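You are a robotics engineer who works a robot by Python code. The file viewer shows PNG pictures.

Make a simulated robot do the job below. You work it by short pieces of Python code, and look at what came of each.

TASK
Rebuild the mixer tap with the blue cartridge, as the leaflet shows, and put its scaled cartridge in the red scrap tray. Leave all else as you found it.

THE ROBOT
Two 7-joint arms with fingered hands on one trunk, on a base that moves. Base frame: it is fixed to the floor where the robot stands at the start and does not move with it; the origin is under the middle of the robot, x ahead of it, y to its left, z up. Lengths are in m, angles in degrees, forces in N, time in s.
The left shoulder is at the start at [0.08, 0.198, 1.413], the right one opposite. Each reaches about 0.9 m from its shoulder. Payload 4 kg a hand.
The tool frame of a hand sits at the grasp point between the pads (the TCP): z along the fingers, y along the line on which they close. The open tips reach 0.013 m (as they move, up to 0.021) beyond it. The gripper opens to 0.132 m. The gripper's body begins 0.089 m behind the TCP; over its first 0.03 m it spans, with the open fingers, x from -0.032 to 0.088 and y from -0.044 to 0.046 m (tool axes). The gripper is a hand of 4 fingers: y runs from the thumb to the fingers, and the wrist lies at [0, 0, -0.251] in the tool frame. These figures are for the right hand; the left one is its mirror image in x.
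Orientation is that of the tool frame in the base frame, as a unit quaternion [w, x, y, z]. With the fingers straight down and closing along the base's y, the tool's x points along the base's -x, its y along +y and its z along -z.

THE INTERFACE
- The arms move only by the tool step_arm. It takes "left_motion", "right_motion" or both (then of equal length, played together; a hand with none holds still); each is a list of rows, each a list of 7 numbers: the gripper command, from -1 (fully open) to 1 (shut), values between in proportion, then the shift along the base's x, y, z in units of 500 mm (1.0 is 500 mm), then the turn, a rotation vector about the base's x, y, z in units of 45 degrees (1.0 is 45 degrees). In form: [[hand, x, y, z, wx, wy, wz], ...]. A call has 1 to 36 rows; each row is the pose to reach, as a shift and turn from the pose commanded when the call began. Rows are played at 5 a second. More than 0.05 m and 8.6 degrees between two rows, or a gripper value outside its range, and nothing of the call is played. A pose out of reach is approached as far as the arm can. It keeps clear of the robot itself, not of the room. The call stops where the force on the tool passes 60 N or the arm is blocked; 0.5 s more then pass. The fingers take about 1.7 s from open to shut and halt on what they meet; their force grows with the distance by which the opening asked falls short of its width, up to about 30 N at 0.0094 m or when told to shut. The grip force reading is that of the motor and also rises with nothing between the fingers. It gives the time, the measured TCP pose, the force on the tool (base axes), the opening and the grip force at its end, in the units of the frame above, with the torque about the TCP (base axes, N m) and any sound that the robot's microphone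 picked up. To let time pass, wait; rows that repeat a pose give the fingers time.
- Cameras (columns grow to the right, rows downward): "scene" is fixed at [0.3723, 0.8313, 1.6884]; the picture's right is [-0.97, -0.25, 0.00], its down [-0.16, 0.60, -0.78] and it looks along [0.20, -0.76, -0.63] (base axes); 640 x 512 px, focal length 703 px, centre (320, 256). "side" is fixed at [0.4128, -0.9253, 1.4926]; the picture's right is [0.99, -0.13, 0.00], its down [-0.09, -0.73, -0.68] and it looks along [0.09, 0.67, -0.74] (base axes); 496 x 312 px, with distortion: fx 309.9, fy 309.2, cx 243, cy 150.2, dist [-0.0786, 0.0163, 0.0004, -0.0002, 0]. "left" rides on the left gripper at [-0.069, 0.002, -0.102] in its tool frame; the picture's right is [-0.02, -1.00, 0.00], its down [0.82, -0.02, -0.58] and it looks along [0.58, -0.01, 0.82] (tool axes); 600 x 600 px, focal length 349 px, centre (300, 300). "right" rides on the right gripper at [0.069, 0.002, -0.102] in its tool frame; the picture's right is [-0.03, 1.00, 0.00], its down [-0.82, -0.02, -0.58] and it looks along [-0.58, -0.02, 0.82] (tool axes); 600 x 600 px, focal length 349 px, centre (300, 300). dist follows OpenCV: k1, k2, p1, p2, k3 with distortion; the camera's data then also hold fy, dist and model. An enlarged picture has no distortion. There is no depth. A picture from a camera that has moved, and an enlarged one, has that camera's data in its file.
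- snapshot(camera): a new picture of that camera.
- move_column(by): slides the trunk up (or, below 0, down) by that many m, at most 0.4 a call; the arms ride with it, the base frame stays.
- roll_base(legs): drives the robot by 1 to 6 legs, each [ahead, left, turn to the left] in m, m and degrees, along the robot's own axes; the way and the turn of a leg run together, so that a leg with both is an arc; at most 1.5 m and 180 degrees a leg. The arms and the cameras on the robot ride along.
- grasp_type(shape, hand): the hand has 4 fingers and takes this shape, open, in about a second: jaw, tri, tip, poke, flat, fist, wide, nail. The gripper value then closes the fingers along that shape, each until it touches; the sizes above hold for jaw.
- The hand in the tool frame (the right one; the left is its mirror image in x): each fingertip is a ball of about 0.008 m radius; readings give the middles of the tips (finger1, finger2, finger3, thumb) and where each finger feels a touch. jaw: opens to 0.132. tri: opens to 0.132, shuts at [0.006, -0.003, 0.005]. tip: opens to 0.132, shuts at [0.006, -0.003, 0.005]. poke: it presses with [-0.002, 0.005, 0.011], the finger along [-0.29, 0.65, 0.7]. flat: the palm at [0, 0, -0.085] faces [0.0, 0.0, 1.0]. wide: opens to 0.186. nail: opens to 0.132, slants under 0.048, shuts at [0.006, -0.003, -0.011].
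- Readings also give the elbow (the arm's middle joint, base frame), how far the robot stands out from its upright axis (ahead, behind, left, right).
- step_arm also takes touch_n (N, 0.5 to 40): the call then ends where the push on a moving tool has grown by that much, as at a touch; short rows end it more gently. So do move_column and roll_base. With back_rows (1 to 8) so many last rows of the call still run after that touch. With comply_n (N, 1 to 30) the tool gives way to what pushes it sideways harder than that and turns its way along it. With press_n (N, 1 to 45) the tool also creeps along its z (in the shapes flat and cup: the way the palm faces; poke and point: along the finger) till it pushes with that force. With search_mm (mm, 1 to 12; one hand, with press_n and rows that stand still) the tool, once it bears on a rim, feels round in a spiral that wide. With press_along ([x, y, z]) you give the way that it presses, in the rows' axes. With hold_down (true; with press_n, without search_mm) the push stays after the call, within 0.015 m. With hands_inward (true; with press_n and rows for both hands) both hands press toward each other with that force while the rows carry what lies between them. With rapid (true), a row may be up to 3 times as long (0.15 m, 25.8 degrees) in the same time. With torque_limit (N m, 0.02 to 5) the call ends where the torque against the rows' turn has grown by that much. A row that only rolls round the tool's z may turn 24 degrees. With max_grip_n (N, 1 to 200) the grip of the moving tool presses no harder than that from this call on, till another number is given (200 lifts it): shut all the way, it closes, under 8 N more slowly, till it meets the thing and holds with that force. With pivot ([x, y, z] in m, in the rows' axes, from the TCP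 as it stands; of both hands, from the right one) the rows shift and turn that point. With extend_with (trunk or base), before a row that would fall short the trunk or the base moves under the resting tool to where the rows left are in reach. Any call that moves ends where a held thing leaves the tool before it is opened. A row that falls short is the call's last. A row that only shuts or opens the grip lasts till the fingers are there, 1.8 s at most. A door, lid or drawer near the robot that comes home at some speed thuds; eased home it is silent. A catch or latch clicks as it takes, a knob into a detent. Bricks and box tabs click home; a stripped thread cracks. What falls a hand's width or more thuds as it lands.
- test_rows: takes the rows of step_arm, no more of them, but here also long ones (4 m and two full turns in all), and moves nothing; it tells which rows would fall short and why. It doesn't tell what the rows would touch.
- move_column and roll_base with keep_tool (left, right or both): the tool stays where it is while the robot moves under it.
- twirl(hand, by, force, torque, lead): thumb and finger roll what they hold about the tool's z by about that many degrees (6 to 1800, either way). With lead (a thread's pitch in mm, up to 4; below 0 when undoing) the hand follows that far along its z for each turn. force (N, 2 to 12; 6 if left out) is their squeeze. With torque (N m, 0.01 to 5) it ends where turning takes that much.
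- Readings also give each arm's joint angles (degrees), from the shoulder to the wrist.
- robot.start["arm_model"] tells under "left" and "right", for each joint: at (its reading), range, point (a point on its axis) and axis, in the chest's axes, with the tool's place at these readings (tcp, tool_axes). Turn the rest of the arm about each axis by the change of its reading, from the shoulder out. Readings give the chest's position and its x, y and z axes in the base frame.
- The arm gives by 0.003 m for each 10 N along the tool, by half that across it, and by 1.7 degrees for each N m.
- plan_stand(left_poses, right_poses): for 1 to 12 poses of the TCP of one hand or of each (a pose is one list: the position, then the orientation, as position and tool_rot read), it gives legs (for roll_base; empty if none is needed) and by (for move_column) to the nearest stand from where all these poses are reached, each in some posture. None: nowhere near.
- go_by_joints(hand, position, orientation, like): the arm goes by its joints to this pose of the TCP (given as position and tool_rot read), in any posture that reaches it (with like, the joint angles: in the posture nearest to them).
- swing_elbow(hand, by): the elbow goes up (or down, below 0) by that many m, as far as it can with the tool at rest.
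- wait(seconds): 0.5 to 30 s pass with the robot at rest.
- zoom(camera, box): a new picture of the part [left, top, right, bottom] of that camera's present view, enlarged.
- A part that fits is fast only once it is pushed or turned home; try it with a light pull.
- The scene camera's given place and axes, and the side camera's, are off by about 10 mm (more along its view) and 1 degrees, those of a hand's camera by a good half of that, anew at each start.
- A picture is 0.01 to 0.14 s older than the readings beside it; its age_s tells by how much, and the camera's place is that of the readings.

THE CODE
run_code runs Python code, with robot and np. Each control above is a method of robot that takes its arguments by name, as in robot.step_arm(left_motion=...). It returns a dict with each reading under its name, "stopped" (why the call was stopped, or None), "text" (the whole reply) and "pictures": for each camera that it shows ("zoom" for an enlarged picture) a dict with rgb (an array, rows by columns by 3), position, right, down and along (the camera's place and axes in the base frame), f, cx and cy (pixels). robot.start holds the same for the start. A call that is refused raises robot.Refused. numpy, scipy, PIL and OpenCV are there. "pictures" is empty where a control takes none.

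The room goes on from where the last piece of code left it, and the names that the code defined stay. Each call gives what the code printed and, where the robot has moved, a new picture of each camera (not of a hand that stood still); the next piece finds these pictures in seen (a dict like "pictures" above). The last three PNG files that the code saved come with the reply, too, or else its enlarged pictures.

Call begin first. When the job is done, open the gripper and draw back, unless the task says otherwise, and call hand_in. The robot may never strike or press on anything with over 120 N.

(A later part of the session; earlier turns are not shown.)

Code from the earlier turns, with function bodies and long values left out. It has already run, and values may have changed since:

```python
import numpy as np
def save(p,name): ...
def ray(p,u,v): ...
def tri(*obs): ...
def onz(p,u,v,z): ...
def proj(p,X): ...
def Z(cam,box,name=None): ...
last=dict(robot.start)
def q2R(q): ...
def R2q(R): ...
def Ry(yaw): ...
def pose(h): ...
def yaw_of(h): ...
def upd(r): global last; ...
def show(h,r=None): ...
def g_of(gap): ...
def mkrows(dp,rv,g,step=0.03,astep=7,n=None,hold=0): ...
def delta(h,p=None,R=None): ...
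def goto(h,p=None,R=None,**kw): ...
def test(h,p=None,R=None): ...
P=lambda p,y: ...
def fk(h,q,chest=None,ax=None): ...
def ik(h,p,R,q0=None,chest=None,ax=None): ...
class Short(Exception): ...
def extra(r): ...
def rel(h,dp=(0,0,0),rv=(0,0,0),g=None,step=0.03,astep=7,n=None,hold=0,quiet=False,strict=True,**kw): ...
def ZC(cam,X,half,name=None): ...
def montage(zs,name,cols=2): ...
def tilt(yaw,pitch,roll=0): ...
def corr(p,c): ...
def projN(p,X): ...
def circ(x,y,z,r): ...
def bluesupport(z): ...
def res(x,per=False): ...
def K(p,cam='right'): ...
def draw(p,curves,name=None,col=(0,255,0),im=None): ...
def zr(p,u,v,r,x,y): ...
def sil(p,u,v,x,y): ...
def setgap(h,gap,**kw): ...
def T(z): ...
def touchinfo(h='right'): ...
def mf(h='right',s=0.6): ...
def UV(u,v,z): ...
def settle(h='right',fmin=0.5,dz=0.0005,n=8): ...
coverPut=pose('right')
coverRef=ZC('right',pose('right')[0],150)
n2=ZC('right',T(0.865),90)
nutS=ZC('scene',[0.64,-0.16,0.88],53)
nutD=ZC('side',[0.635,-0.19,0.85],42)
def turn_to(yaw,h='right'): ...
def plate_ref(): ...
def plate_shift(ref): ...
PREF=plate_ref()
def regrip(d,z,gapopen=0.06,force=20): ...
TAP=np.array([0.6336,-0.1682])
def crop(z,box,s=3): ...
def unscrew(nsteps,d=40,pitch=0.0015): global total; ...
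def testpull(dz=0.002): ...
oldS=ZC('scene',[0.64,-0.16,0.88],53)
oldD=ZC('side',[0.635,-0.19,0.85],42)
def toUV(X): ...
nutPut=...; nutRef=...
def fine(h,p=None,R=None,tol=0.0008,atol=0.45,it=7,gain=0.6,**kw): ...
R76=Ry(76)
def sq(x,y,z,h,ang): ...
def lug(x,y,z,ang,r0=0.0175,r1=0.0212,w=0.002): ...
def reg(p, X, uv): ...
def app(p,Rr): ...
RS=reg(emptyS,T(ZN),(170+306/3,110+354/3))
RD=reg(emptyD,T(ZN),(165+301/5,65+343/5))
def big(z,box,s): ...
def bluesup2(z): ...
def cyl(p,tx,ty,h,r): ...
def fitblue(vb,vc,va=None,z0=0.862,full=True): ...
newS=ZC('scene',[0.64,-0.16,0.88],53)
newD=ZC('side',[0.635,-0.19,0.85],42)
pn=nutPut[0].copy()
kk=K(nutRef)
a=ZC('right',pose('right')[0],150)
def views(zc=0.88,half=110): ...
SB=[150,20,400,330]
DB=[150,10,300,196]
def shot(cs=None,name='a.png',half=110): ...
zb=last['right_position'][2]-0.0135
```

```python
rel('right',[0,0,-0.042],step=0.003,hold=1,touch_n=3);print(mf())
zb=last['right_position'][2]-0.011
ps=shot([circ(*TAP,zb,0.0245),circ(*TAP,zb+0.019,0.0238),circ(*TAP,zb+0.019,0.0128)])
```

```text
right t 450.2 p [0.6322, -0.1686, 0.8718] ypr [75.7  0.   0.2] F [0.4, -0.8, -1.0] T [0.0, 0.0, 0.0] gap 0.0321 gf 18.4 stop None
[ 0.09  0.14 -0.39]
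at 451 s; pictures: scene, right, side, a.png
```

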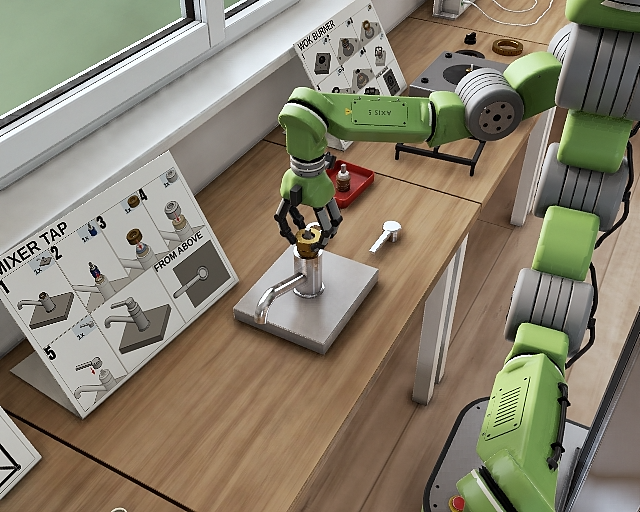

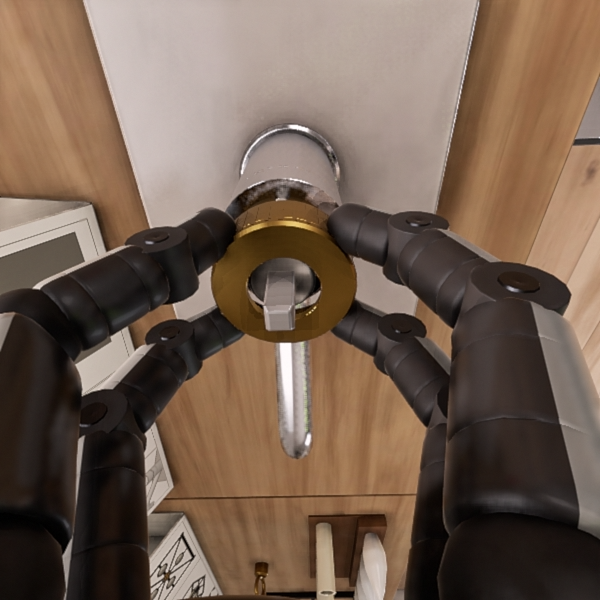

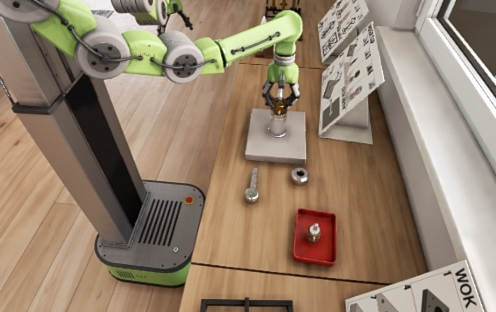

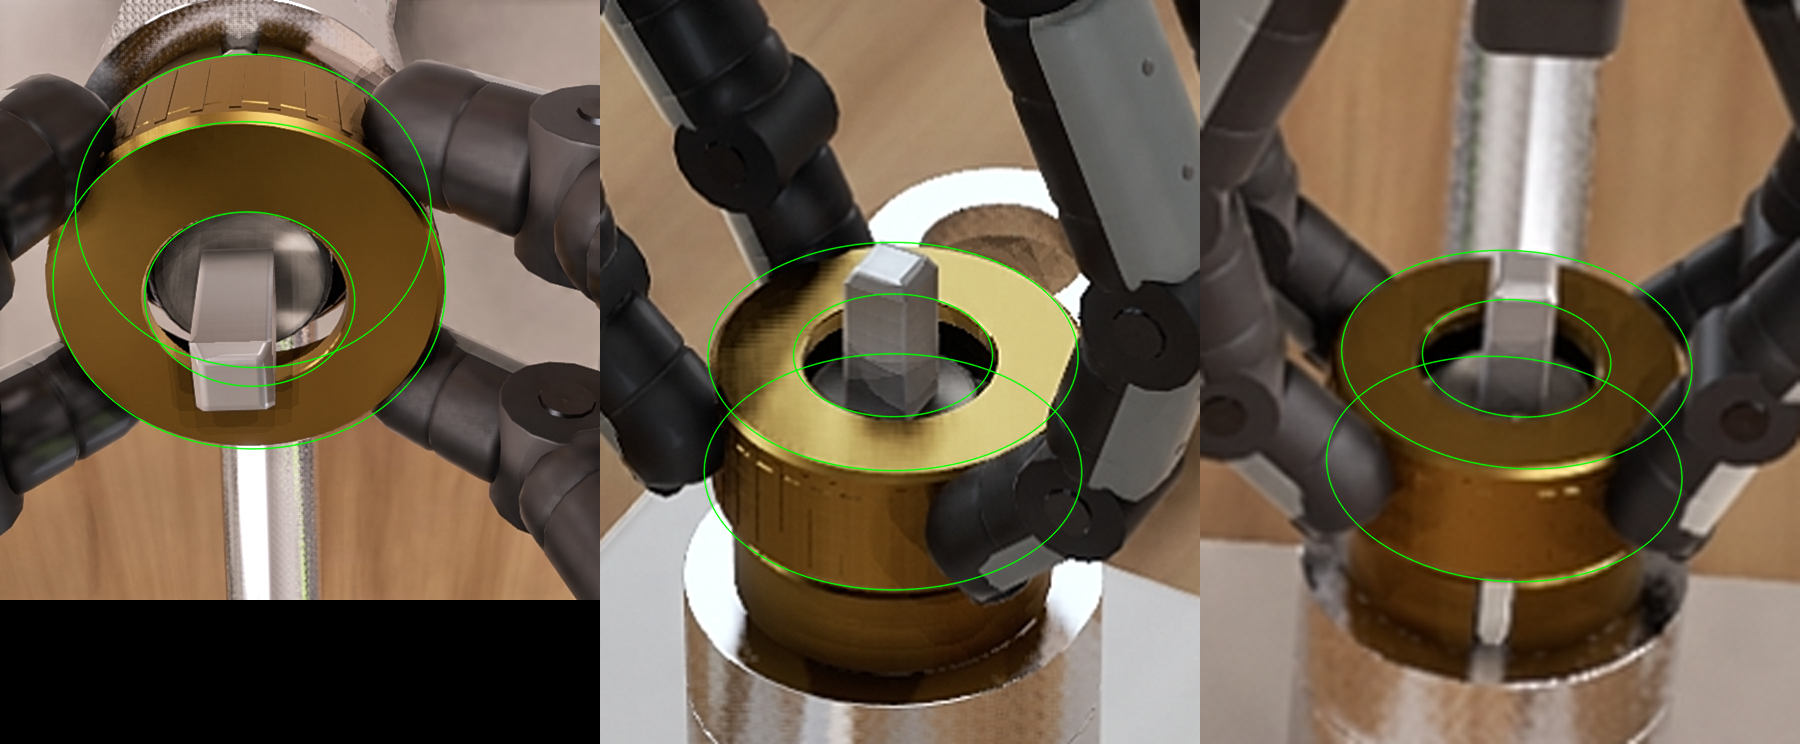

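```python
rel('right',UV(0.0005,0,-0.002),n=2,touch_n=3)
rel('right',[0,0,-0.012],step=0.0007,hold=1,touch_n=3);print(mf(),last['right_position'])
zb=last['right_position'][2]-0.011
ps=shot([circ(*TAP,zb,0.0245),circ(*TAP,zb+0.019,0.0238),circ(*TAP,zb+0.019,0.0128)])
```

```text
right t 451.7 p [0.6321, -0.1691, 0.8693] ypr [75.8  0.   0.2] F [-1.0, -0.3, -1.2] T [-0.01, -0.01, -0.02] gap 0.0321 gf 18.0 stop None
right t 454.8 p [0.6345, -0.1679, 0.8635] ypr [75.8 -0.1  0.2] F [2.6, 2.8, -0.6] T [0.05, 0.01, 0.0] gap 0.0321 gf 18.1 stop stopped in row 13 (right hand): the force on the tool changed by as much as was asked; the commanded pose now lies on the row's line, as far along as the tool got
[ 2.11  3.22 -1.07] [0.6345, -0.1679, 0.8635]
at 455 s; pictures: scene, right, side, a.png
```

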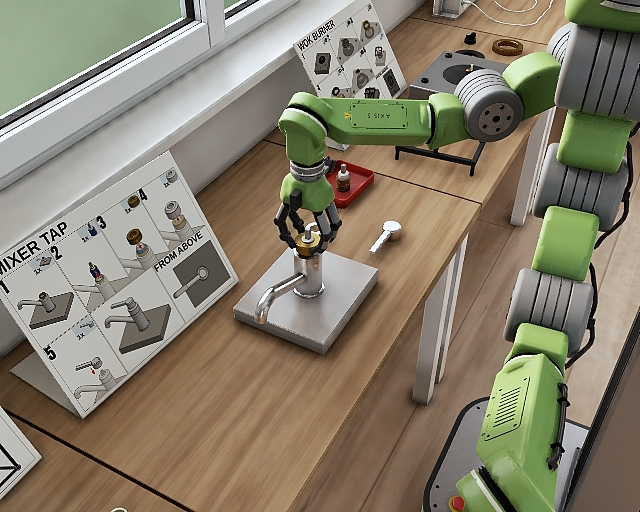

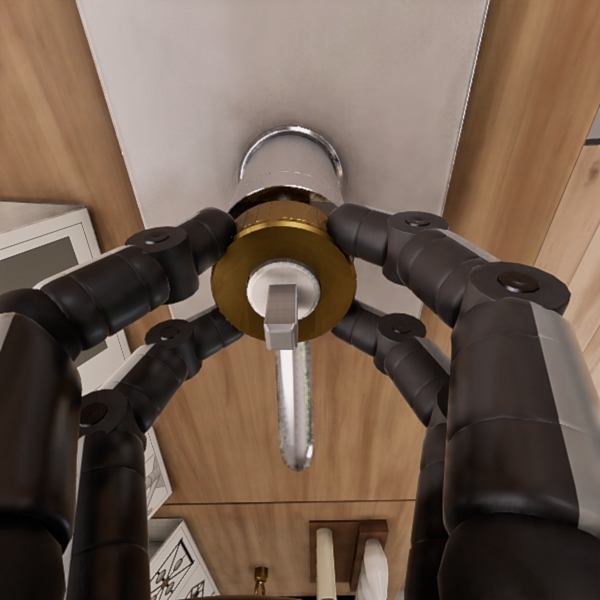

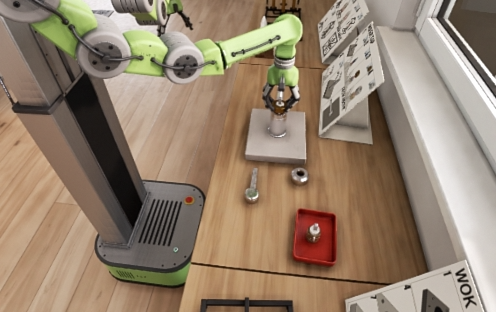

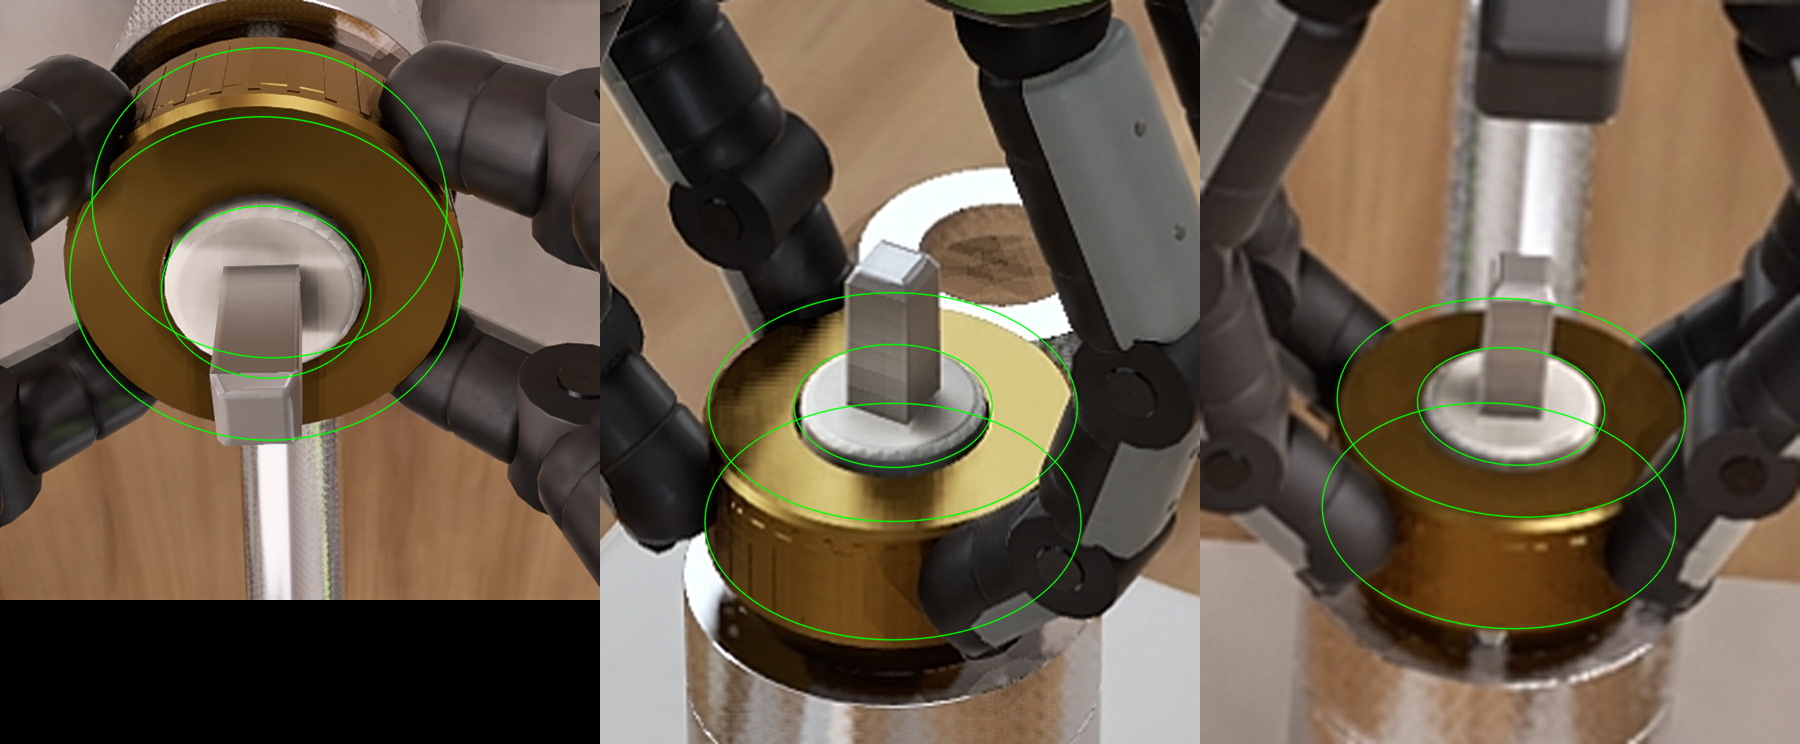

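```python
def relax(push=2.5,n=4):
    for i in range(n):
        f=mf();d=np.r_[np.clip(f[:2]*0.00013,-0.0006,0.0006),np.clip((f[2]-push)*0.00025,-0.0008,0.0008)]
        print('  ',last['right_position'],f)
        if np.linalg.norm(f[:2])<1.5 and abs(f[2]-push)<1.2: break
        rel('right',d,hold=1,quiet=True)
relax(n=6)
tot2=0
def screw(nsteps,d=30,pitch=0.0015,push=2.0,lim=0.3,astep=5):
    global tot2
    f=mf()
    for i in range(nsteps):
        dz=-pitch*d/360+np.clip((f[2]-push)*0.0001,-0.0003,0.0003)
        dxy=np.clip(f[:2]*0.00006,-0.0003,0.0003)
        y0=yaw_of('right')[0]
        r=rel('right',[dxy[0],dxy[1],dz],rv=[0,0,-d],astep=astep,torque_limit=lim,quiet=True)
        tot2+=(y0-yaw_of('right')[0]+180)%360-180;f=mf()
        print(round(tot2),last['right_position'],f,'Tz',last['right_wrist_torque'][2],last['right_finger_gap'],last['right_joint angles'][6],[a[2] if a is not None else None for a in (last.get('right_touch') or [])],r['stopped'])
        if r['stopped'] or abs(last['right_wrist_torque'][2])>lim: return True
    return False
screw(5)
ps=shot()
```

```text
[0.6345, -0.1679, 0.8635] [ 2.58  3.33 -0.99]
   [0.6345, -0.1678, 0.8635] [ 2.36  0.57 -0.64]
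   [0.6347, -0.1679, 0.8633] [-0.57  1.17  2.11]
30 [0.6347, -0.1679, 0.8631] [-1.68  2.06  2.59] Tz 0.07 0.0321 26.0 [0.0045, 0.004, 0.0036, 0.0029] None
60 [0.6347, -0.1676, 0.863] [-1.49 -1.69  2.79] Tz 0.09 0.0321 55.9 [0.0055, 0.0037, 0.0035, 0.0034] None
90 [0.633, -0.168, 0.8627] [1.05 2.51 1.83] Tz 0.04 0.0319 85.1 [0.005, 0.0045, 0.0039, 0.0023] None
120 [0.6333, -0.1678, 0.8625] [-1.15 -0.23  2.55] Tz 0.01 0.0319 114.9 [0.0043, 0.0039, 0.0037, 0.0035] None
150 [0.6332, -0.1678, 0.8624] [1.79 3.26 1.91] Tz 0.05 0.0318 144.7 [0.0051, 0.004, 0.0036, 0.0031] None
at 471 s; pictures: scene, right, side, a.png
```

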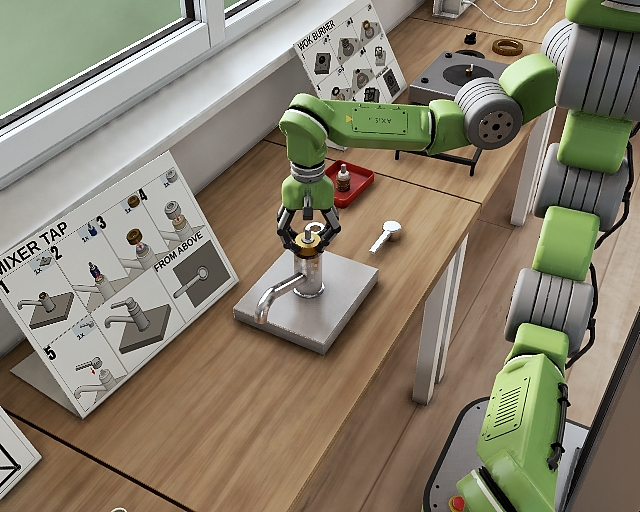

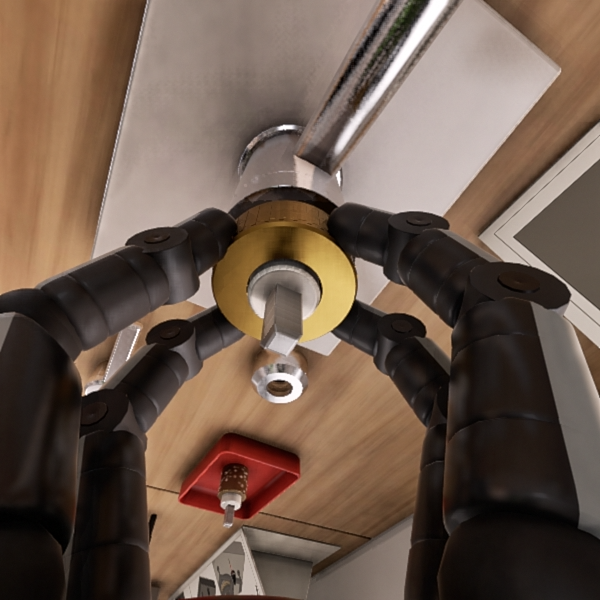

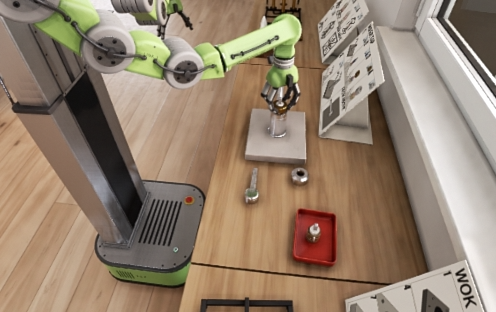

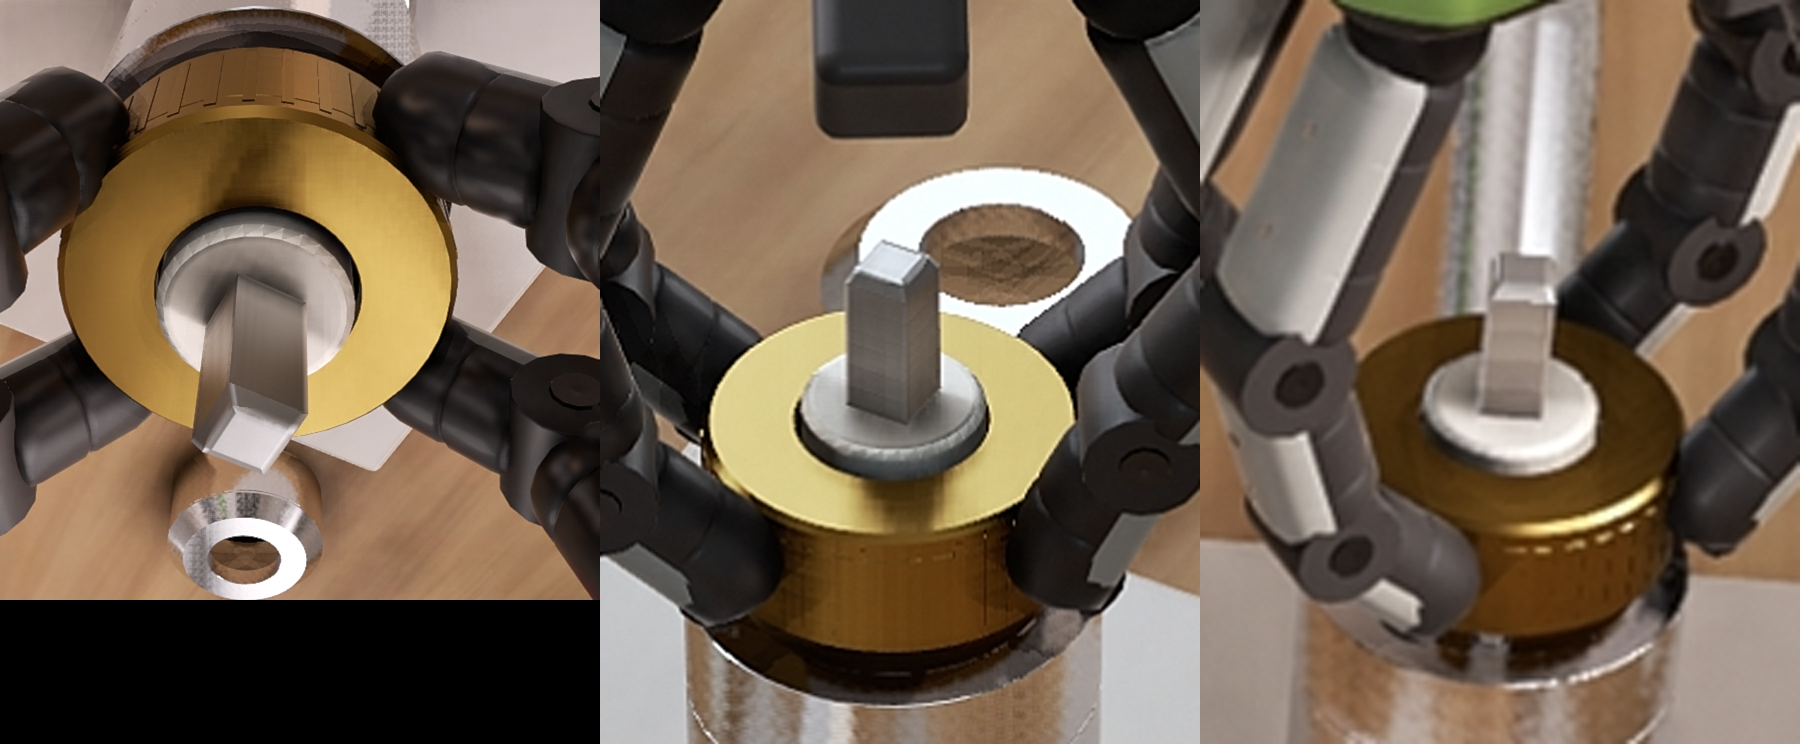

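```python
regrip(280,0.8625,force=18)
st=screw(7,d=40,astep=7,push=1.0)
if not st:
    regrip(280,0.8615,force=18)
    st=screw(7,d=40,astep=7,push=1.0)
ps=shot();print(plate_shift(PREF))
```

```text
right t 480.3 p [0.634, -0.1685, 0.8621] ypr [-154.    -0.3   -0.1] F [0.4, 0.7, -0.1] T [-0.01, -0.01, 0.01] gap 0.0604 gf 0.0 stop None
right t 482.8 p [0.6339, -0.1686, 0.8616] ypr [-154.    -0.3   -0.1] F [-0.2, -1.0, -0.1] T [0.01, -0.01, -0.01] gap 0.0319 gf 13.0 stop None
[[0.0149, 0.0184, 0.0051], [-0.016, 0.018, 0.0055], [-0.0164, -0.0194, 0.0046], [0.0158, -0.0191, 0.0052]] -130.7
190 [0.6338, -0.1687, 0.8615] [-2.25  0.9  -0.09] Tz 0.0 0.0324 -92.0 [0.005, 0.0048, 0.0051, 0.0044] None
230 [0.6335, -0.1684, 0.8615] [ 1.36 -0.9   0.05] Tz 0.0 0.0327 -52.7 [0.0049, 0.0049, 0.0041, 0.005] None
270 [0.6341, -0.1674, 0.8613] [-1.04 -1.86 -0.56] Tz 0.05 0.0321 -13.6 [0.0049, 0.0051, 0.0042, 0.0046] None
310 [0.6341, -0.1674, 0.8611] [ 1.65 -0.56 -1.07] Tz 0.02 0.0327 25.6 [0.0045, 0.0051, 0.0039, 0.0046] None
350 [0.6343, -0.1675, 0.8609] [ 2.76 -0.54 -0.38] Tz 0.01 0.0324 65.3 [0.0033, 0.0046, 0.0044, 0.0036] None
390 [0.6344, -0.1683, 0.8599] [ 1.66 -1.26  0.2 ] Tz 0.02 0.0325 104.7 [0.0056, 0.0048, 0.0034, 0.0043] None
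430 [0.6346, -0.1685, 0.8598] [-1.4  -2.2  -0.11] Tz 0.03 0.0325 144.4 [0.0054, 0.0044, 0.0044, 0.004] None
right t 511.8 p [0.6335, -0.1667, 0.8625] ypr [-154.    -0.1   -0. ] F [0.8, 0.2, 0.3] T [-0.03, -0.01, 0.03] gap 0.06 gf 0.1 stop None
right t 514.0 p [0.6328, -0.1678, 0.8603] ypr [-154.    -0.1   -0.1] F [-0.7, -0.5, 0.4] T [0.01, 0.02, 0.0] gap 0.0316 gf 17.7 stop None
[[0.0149, 0.0207, 0.0046], [-0.0156, 0.0189, 0.0039], [-0.0149, -0.0189, 0.0051], [0.0154, -0.0175, 0.0041]] -130.9
470 [0.6331, -0.1676, 0.8604] [-1.73 -1.57 -1.  ] Tz -0.01 0.0315 -91.9 [0.0052, 0.0044, 0.0051, 0.0038] None
510 [0.6333, -0.1679, 0.8602] [ 3.29 -0.53 -0.37] Tz -0.04 0.0319 -53.0 [0.005, 0.0042, 0.0049, 0.0046] None
550 [0.6335, -0.1681, 0.8601] [-1.02 -1.81  0.01] Tz 0.04 0.032 -13.7 [0.0039, 0.0047, 0.0055, 0.0033] None
590 [0.6332, -0.1684, 0.8601] [ 2.37 -0.35 -0.66] Tz 0.01 0.032 25.4 [0.0049, 0.0037, 0.0048, 0.0048] None
631 [0.6331, -0.1684, 0.8598] [-1.94 -2.13 -0.15] Tz 0.05 0.032 65.4 [0.0051, 0.0047, 0.0051, 0.0036] None
671 [0.6332, -0.1671, 0.8584] [-1.93 -1.33 -0.31] Tz 0.05 0.032 105.0 [0.005, 0.0046, 0.0049, 0.0038] None
710 [0.6331, -0.167, 0.8583] [-1.43 -0.59 -0.39] Tz 0.02 0.0318 144.2 [0.0051, 0.0041, 0.0044, 0.0044] None
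[(0, 0, 1.0), (0, 0, 0.99), (0, 0, 1.0)]
at 531 s; pictures: scene, side, a.png
```

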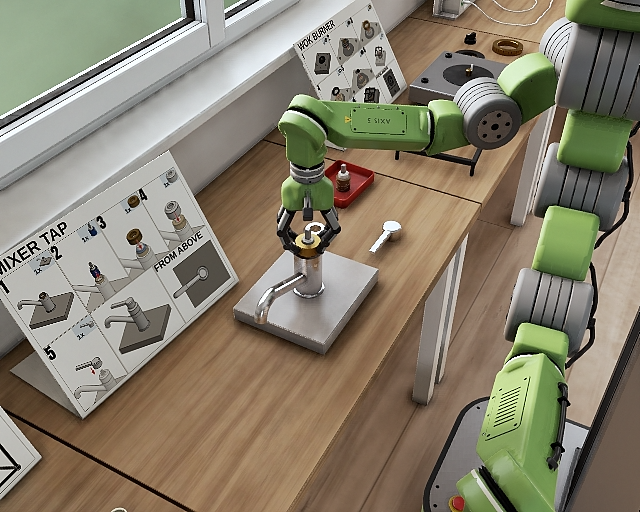

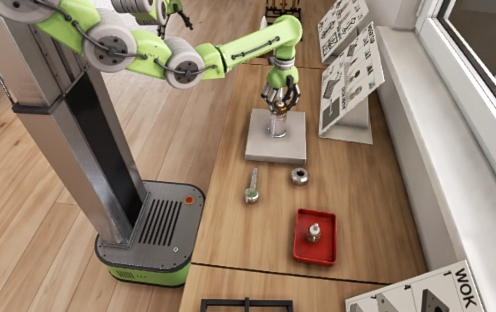

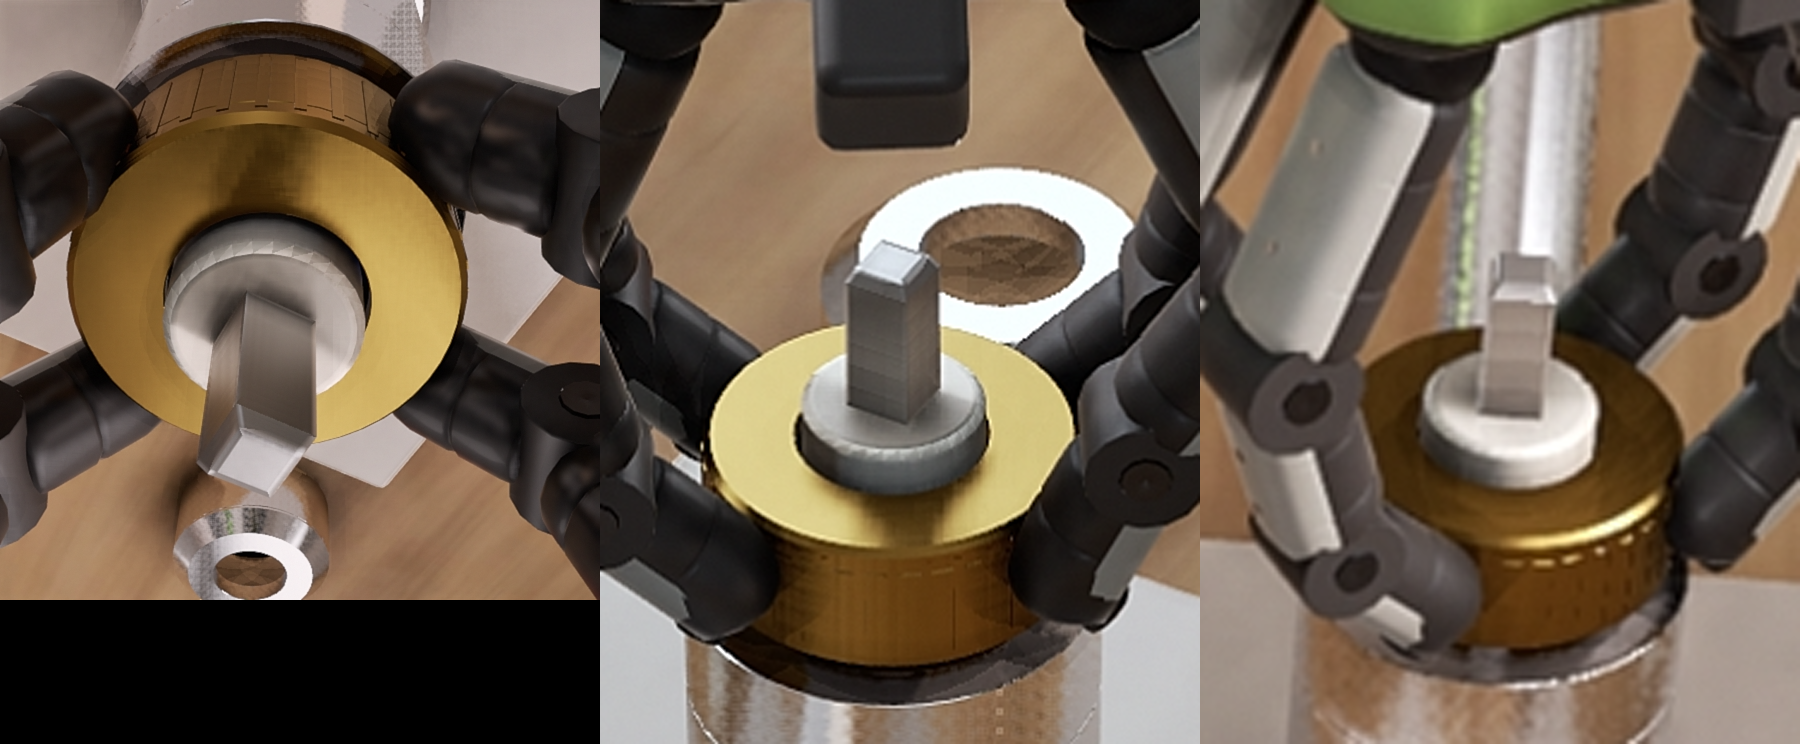

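```python
regrip(160,0.8608,force=18)
st=screw(4,d=40,astep=7,push=1.0)
if not st:
    regrip(280,0.8603,force=26)
    st=screw(13,d=20,astep=2.5,push=1.0,lim=0.25)
ps=shot();print(plate_shift(PREF));show('right')
```

```text
right t 537.8 p [0.6336, -0.1678, 0.8608] ypr [86.1 -0.3 -0.2] F [0.5, -0.1, -0.2] T [-0.02, -0.01, 0.01] gap 0.0599 gf 0.0 stop None
right t 539.9 p [0.6344, -0.168, 0.8607] ypr [86.4 -0.3 -0.2] F [-0.6, 0.5, -0.6] T [0.05, -0.01, 0.01] gap 0.0316 gf 12.8 stop None
[[0.0147, 0.0191, 0.0046], [-0.0149, 0.0203, 0.0044], [-0.0143, -0.0188, 0.0052], [0.0164, -0.018, 0.0033]] -13.8
751 [0.6331, -0.1682, 0.859] [ 2.49 -0.34 -0.03] Tz 0.02 0.0313 25.9 [0.0038, 0.0036, 0.0043, 0.0029] None
791 [0.6331, -0.1685, 0.859] [-1.32  1.45 -0.39] Tz 0.02 0.0322 65.3 [0.0054, 0.0031, 0.0049, 0.003] None
831 [0.633, -0.1683, 0.8587] [-1.53  2.43  0.08] Tz 0.08 0.0314 105.0 [0.0038, 0.0035, 0.0054, 0.0027] None
871 [0.6331, -0.168, 0.8585] [-2.31  2.11 -0.07] Tz 0.05 0.0314 144.8 [0.0041, 0.0037, 0.0049, 0.0036] None
right t 559.4 p [0.6347, -0.1687, 0.8608] ypr [-154.     0.    -0.1] F [0.5, -0.5, 0.8] T [0.02, 0.0, 0.0] gap 0.0599 gf 0.1 stop None
right t 562.3 p [0.6338, -0.1686, 0.8596] ypr [-153.9   -0.2   -0.2] F [-2.7, -2.1, 0.3] T [-0.03, -0.04, 0.01] gap 0.0327 gf 25.6 stop None
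[[0.0158, 0.0187, 0.004], [-0.016, 0.0163, 0.004], [-0.0164, -0.0181, 0.0041], [0.0165, -0.0191, 0.0036]] -131.1
891 [0.6334, -0.1686, 0.8594] [-3.74 -1.55  0.03] Tz 0.04 0.0324 -112.1 [0.0039, 0.0043, 0.0042, 0.0041] None
911 [0.6338, -0.1693, 0.8592] [-4.17  0.77  0.  ] Tz 0.07 0.0323 -92.3 [0.0043, 0.0039, 0.0033, 0.0039] None
931 [0.6336, -0.169, 0.859] [-2.75  1.29 -0.06] Tz 0.07 0.0326 -72.9 [0.0037, 0.0044, 0.0039, 0.0047] None
951 [0.6326, -0.1677, 0.8588] [-2.07  1.84 -0.12] Tz 0.05 0.0326 -53.1 [0.0037, 0.0044, 0.0033, 0.0041] None
971 [0.6328, -0.1675, 0.8587] [-3.19  1.48 -0.02] Tz 0.03 0.033 -33.5 [0.0042, 0.0042, 0.0038, 0.0045] None
991 [0.6328, -0.1672, 0.8586] [-2.83  1.92  0.04] Tz 0.07 0.033 -13.8 [0.0039, 0.004, 0.0041, 0.0039] None
1011 [0.633, -0.1679, 0.8577] [-0.51  3.16 -0.93] Tz 0.02 0.033 5.6 [0.0042, 0.004, 0.0041, 0.0042] None
1031 [0.6334, -0.1676, 0.8575] [-3.34  1.88  0.45] Tz 0.04 0.0327 25.7 [0.0049, 0.0042, 0.004, 0.0048] None
1051 [0.6345, -0.1665, 0.8586] [-0.86  4.79  0.21] Tz 0.04 0.0327 45.2 [0.0041, 0.0042, 0.0036, 0.0046] None
1071 [0.6347, -0.1663, 0.8585] [-0.38  2.42  0.31] Tz 0.14 0.0327 65.3 [0.0043, 0.0041, 0.005, 0.0041] None
1091 [0.6349, -0.1665, 0.8585] [2.43 3.26 0.05] Tz 0.24 0.0327 84.7 [0.0037, 0.0038, 0.0038, 0.0035] None
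1110 [0.633, -0.1672, 0.8573] [3.25 3.8  0.28] Tz 0.42 0.0327 104.2 [0.0036, 0.0035, 0.004, 0.0039] None
[(0, 0, 1.0), (0, 0, 0.99), (0, 0, 1.0)]
right t 595.3 p [0.633, -0.1672, 0.8573] ypr [-33.   -0.3   0.1] F [2.3, 4.4, 0.7] T [0.02, -0.03, 0.42] gap 0.0327 gf 25.9 stop None
at 595 s; pictures: scene, right, side, a.png
```

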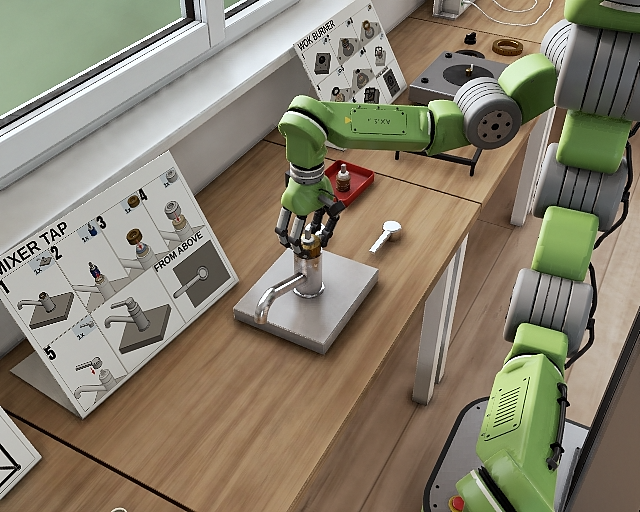

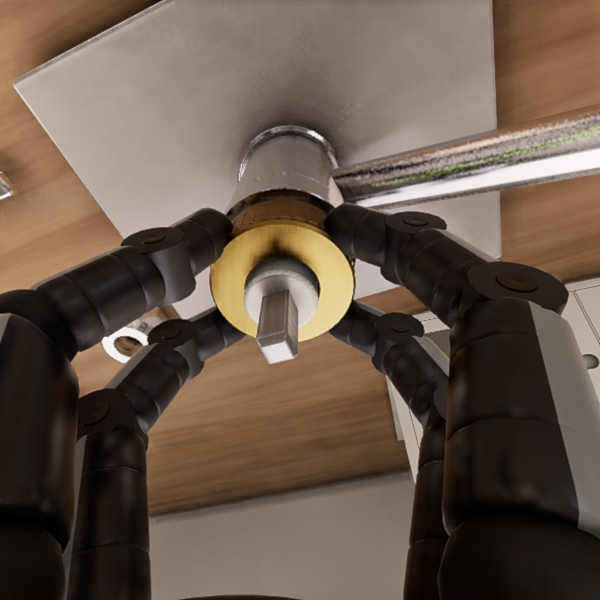

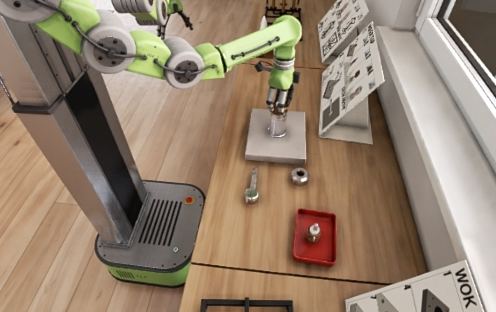

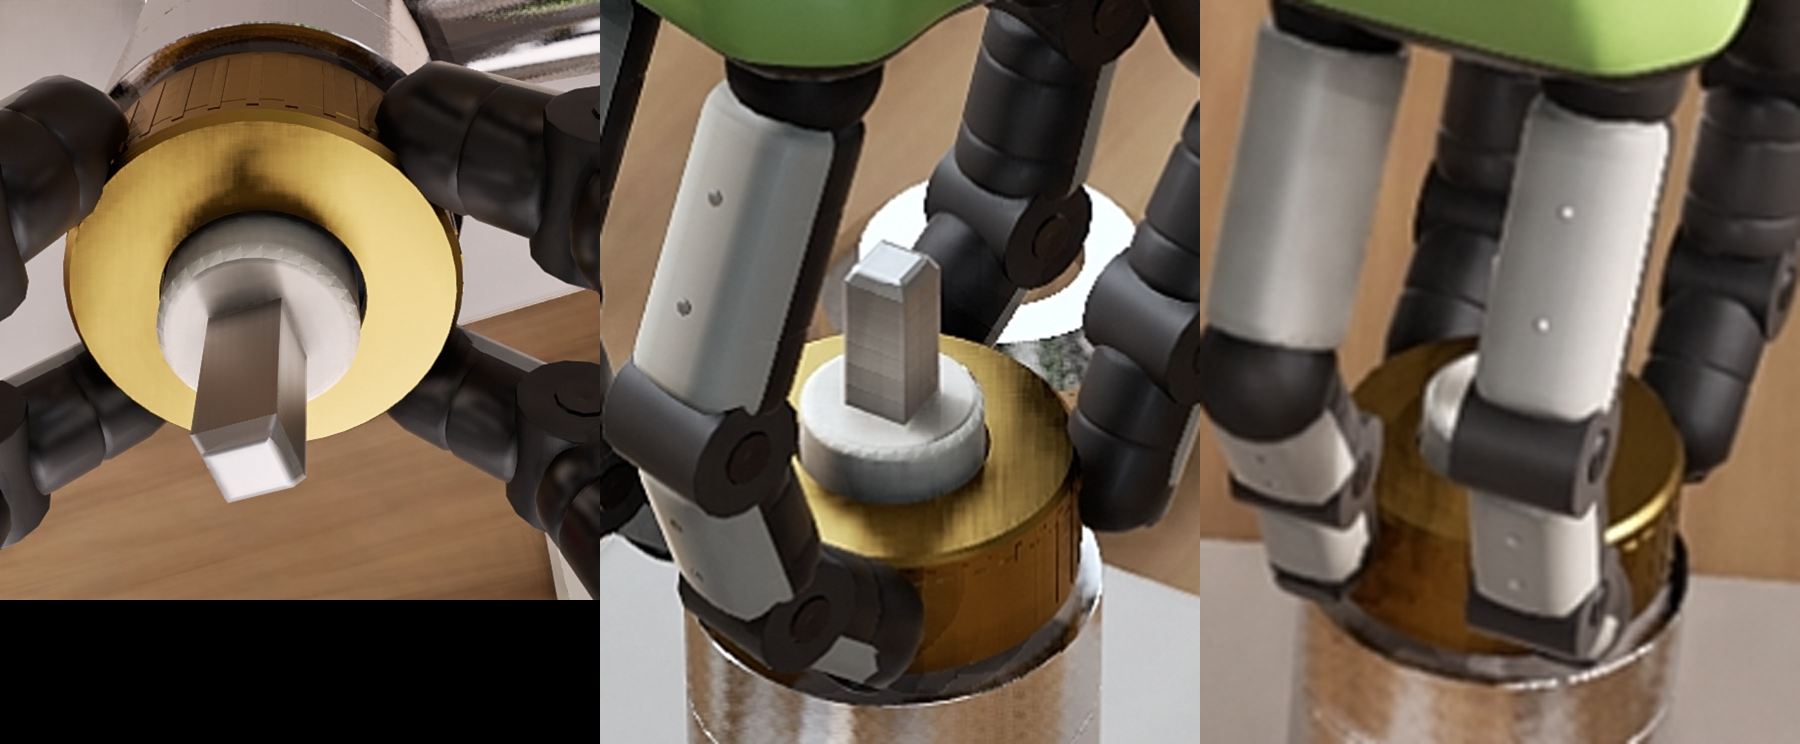

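```python
rel('right',g=g_of(0.06),hold=2)
rel('right',[0,0,0.02],step=0.01,quiet=True)
rel('right',rv=[0,0,109],astep=15,quiet=True)
fine('right',T(0.925),Ry(76))
nS=ZC('scene',[0.64,-0.16,0.88],53);nD=ZC('side',[0.635,-0.19,0.85],42);n2b=ZC('right',T(0.865),90)
def edgepos(z,cols,rows,fn):
    im=fn(z['rgb'].astype(float))[rows[0]:rows[1],cols[0]:cols[1]].mean(1)
    g=np.abs(np.diff(im));k=g.argmax();lo,hi=max(k-2,0),k+3;w=g[lo:hi]
    return round(float(rows[0]+(np.arange(len(g))[lo:hi]*w).sum()/w.sum()+1),2)
yel=lambda im:im[...,0]-im[...,2]
for nm,z in(('orig',nutS),('now',nS)):
    print(nm,'collar/nut',edgepos(z,(266,278),(224,236),yel),'nut foot',edgepos(z,(266,278),(295,307),yel),'stem base',edgepos(z,(262,266),(186,200),lambda im:im.sum(2)),'body edge',edgepos(z,(266,278),(307,318),lambda im:im.sum(2)))
montage([crop(nutS,[170,110,380,330]),crop(nS,[170,110,380,330]),crop(nutD,[165,65,290,195],5),crop(nD,[165,65,290,195],5)],'a.png',2)
```

```text
right t 598.2 p [0.6339, -0.1682, 0.8573] ypr [-34.    0.1   0.1] F [-0.4, 0.0, 0.2] T [0.01, 0.04, 0.01] gap 0.06 gf 0.0 stop None
right t 604.5 p [0.6337, -0.1681, 0.9254] ypr [76.4  0.1  0.1] F [0.1, -0.2, -0.4] T [0.01, -0.01, -0.01] gap 0.06 gf 0.0 stop None
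orig collar/nut 230.1 nut foot 301.03 stem base 193.62 body edge 314.21
now collar/nut 230.15 nut foot 301.11 stem base 192.81 body edge 314.17
at 604 s; pictures: scene, right, side, a.png
```

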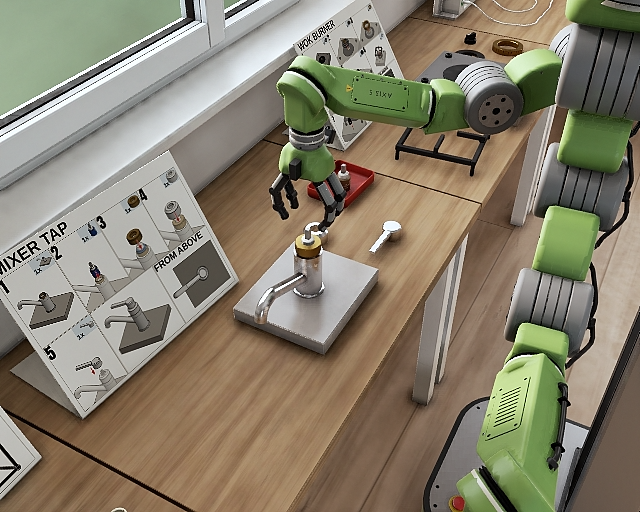

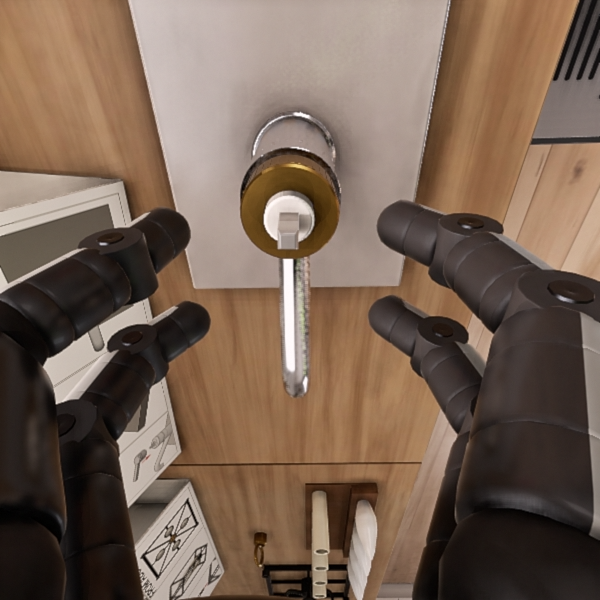

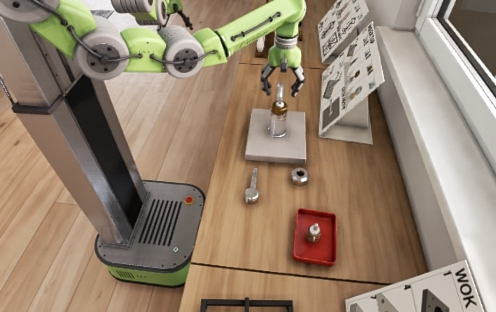

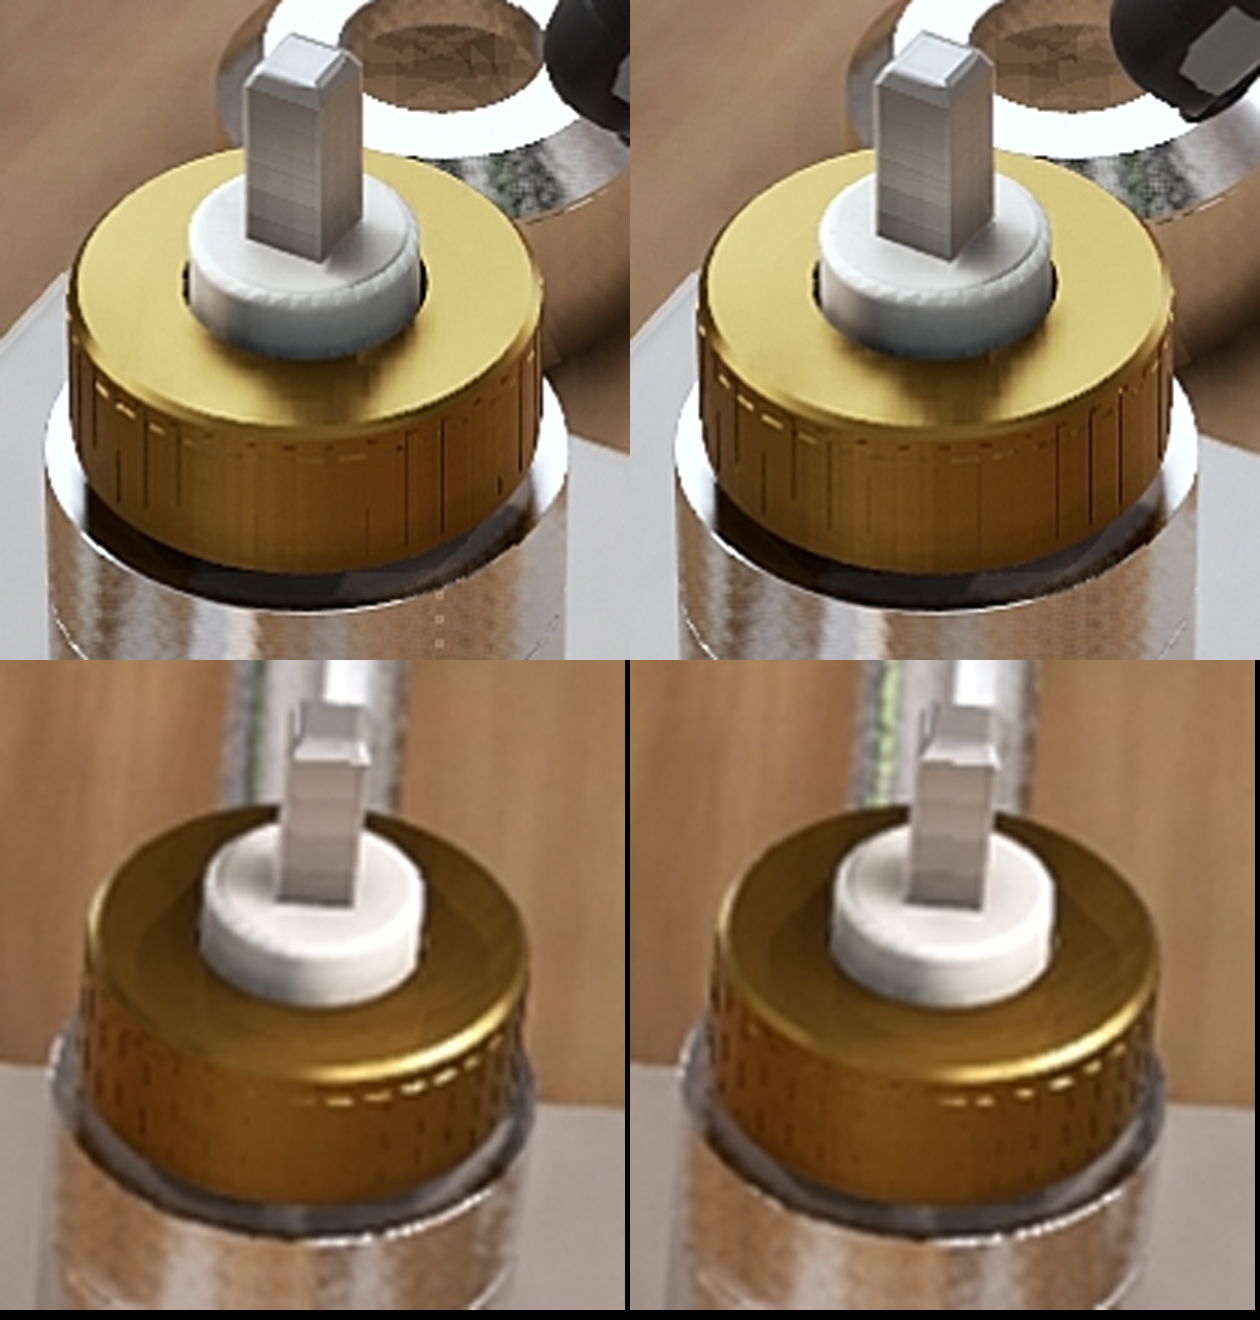

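```python
from scipy.ndimage import gaussian_filter,map_coordinates
def rimshift(za,zb,pts,fn):
    A=gaussian_filter(fn(za['rgb'].astype(float)),0.7);B=gaussian_filter(fn(zb['rgb'].astype(float)),0.7);out=[]
    t=np.arange(-3,3.01,0.1)
    for u,v in pts:
        e=[]
        for I in(A,B):
            pr=map_coordinates(I,[v-0.5+t,np.full(len(t),u-0.5)],order=3);g=np.gradient(pr)**2;e.append((t*g).sum()/g.sum())
        out.append(e[1]-e[0])
    return round(float(np.mean(out)),3),round(float(np.std(out)/np.sqrt(len(out))),3)
us=np.arange(225,320,2)
foot=[(u,252.5+48.6*np.sqrt(1-((u-272)/78.5)**2)) for u in us]
farr=[(u,205.5-46.5*np.sqrt(1-((u-272)/77)**2)) for u in list(range(215,240,1))]
body=[(u,259.5+54.5*np.sqrt(1-((u-272)/87)**2)) for u in us]
print('foot',rimshift(nutS,nS,foot,yel),'far rim',rimshift(nutS,nS,farr,lambda im:im[...,1]),'body',rimshift(nutS,nS,body,lambda im:im.sum(2)),' (px, + = lower; 0.0104 px per degree)')
for z in (n2,n2b):
    pass
montage([n2,n2b],'a.png')
```

```text
foot (0.126, 0.01) far rim (0.192, 0.016) body (-0.034, 0.009)  (px, + = lower; 0.0104 px per degree)
at 604 s; pictures: a.png
```

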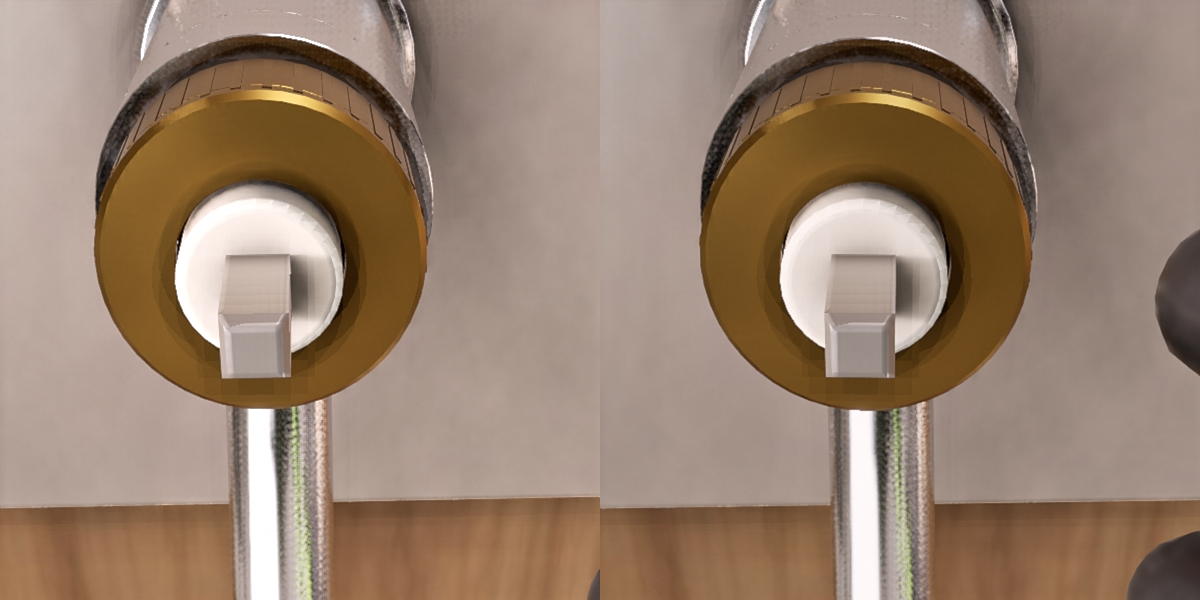

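```python
pc=coverPut[0].copy()
setgap('right',0.07)
goto('right',[pc[0],pc[1],0.92],R76,step=0.025)
fine('right',[pc[0],pc[1],0.78],R76,step=0.025,tol=0.0015)
fine('right',[pc[0],pc[1],0.7345],R76,step=0.01)
a=ZC('right',pose('right')[0],150);montage([coverRef,a],'a.png');print(pc)
```

```text
right t 605.4 p [0.6344, -0.1688, 0.9244] ypr [76.4  0.1  0.1] F [0.1, -0.3, -0.4] T [0.03, 0.0, -0.01] gap 0.0692 gf 0.0 stop None
right t 607.6 p [0.6647, -0.3614, 0.9227] ypr [76.  -0.1  0.1] F [-0.6, -0.1, 0.3] T [-0.02, -0.03, 0.01] gap 0.0693 gf 0.1 stop None
right t 609.7 p [0.6663, -0.3598, 0.7799] ypr [75.9  0.   0.2] F [-0.2, 0.8, -0.7] T [0.01, -0.01, 0.01] gap 0.0693 gf 0.0 stop None
right t 616.3 p [0.667, -0.361, 0.7353] ypr [75.7  0.1  0.1] F [0.2, 0.5, 0.0] T [0.01, -0.01, 0.01] gap 0.0693 gf 0.0 stop None
[ 0.6665 -0.3611  0.7344]
at 616 s; pictures: scene, right, side, a.png
```

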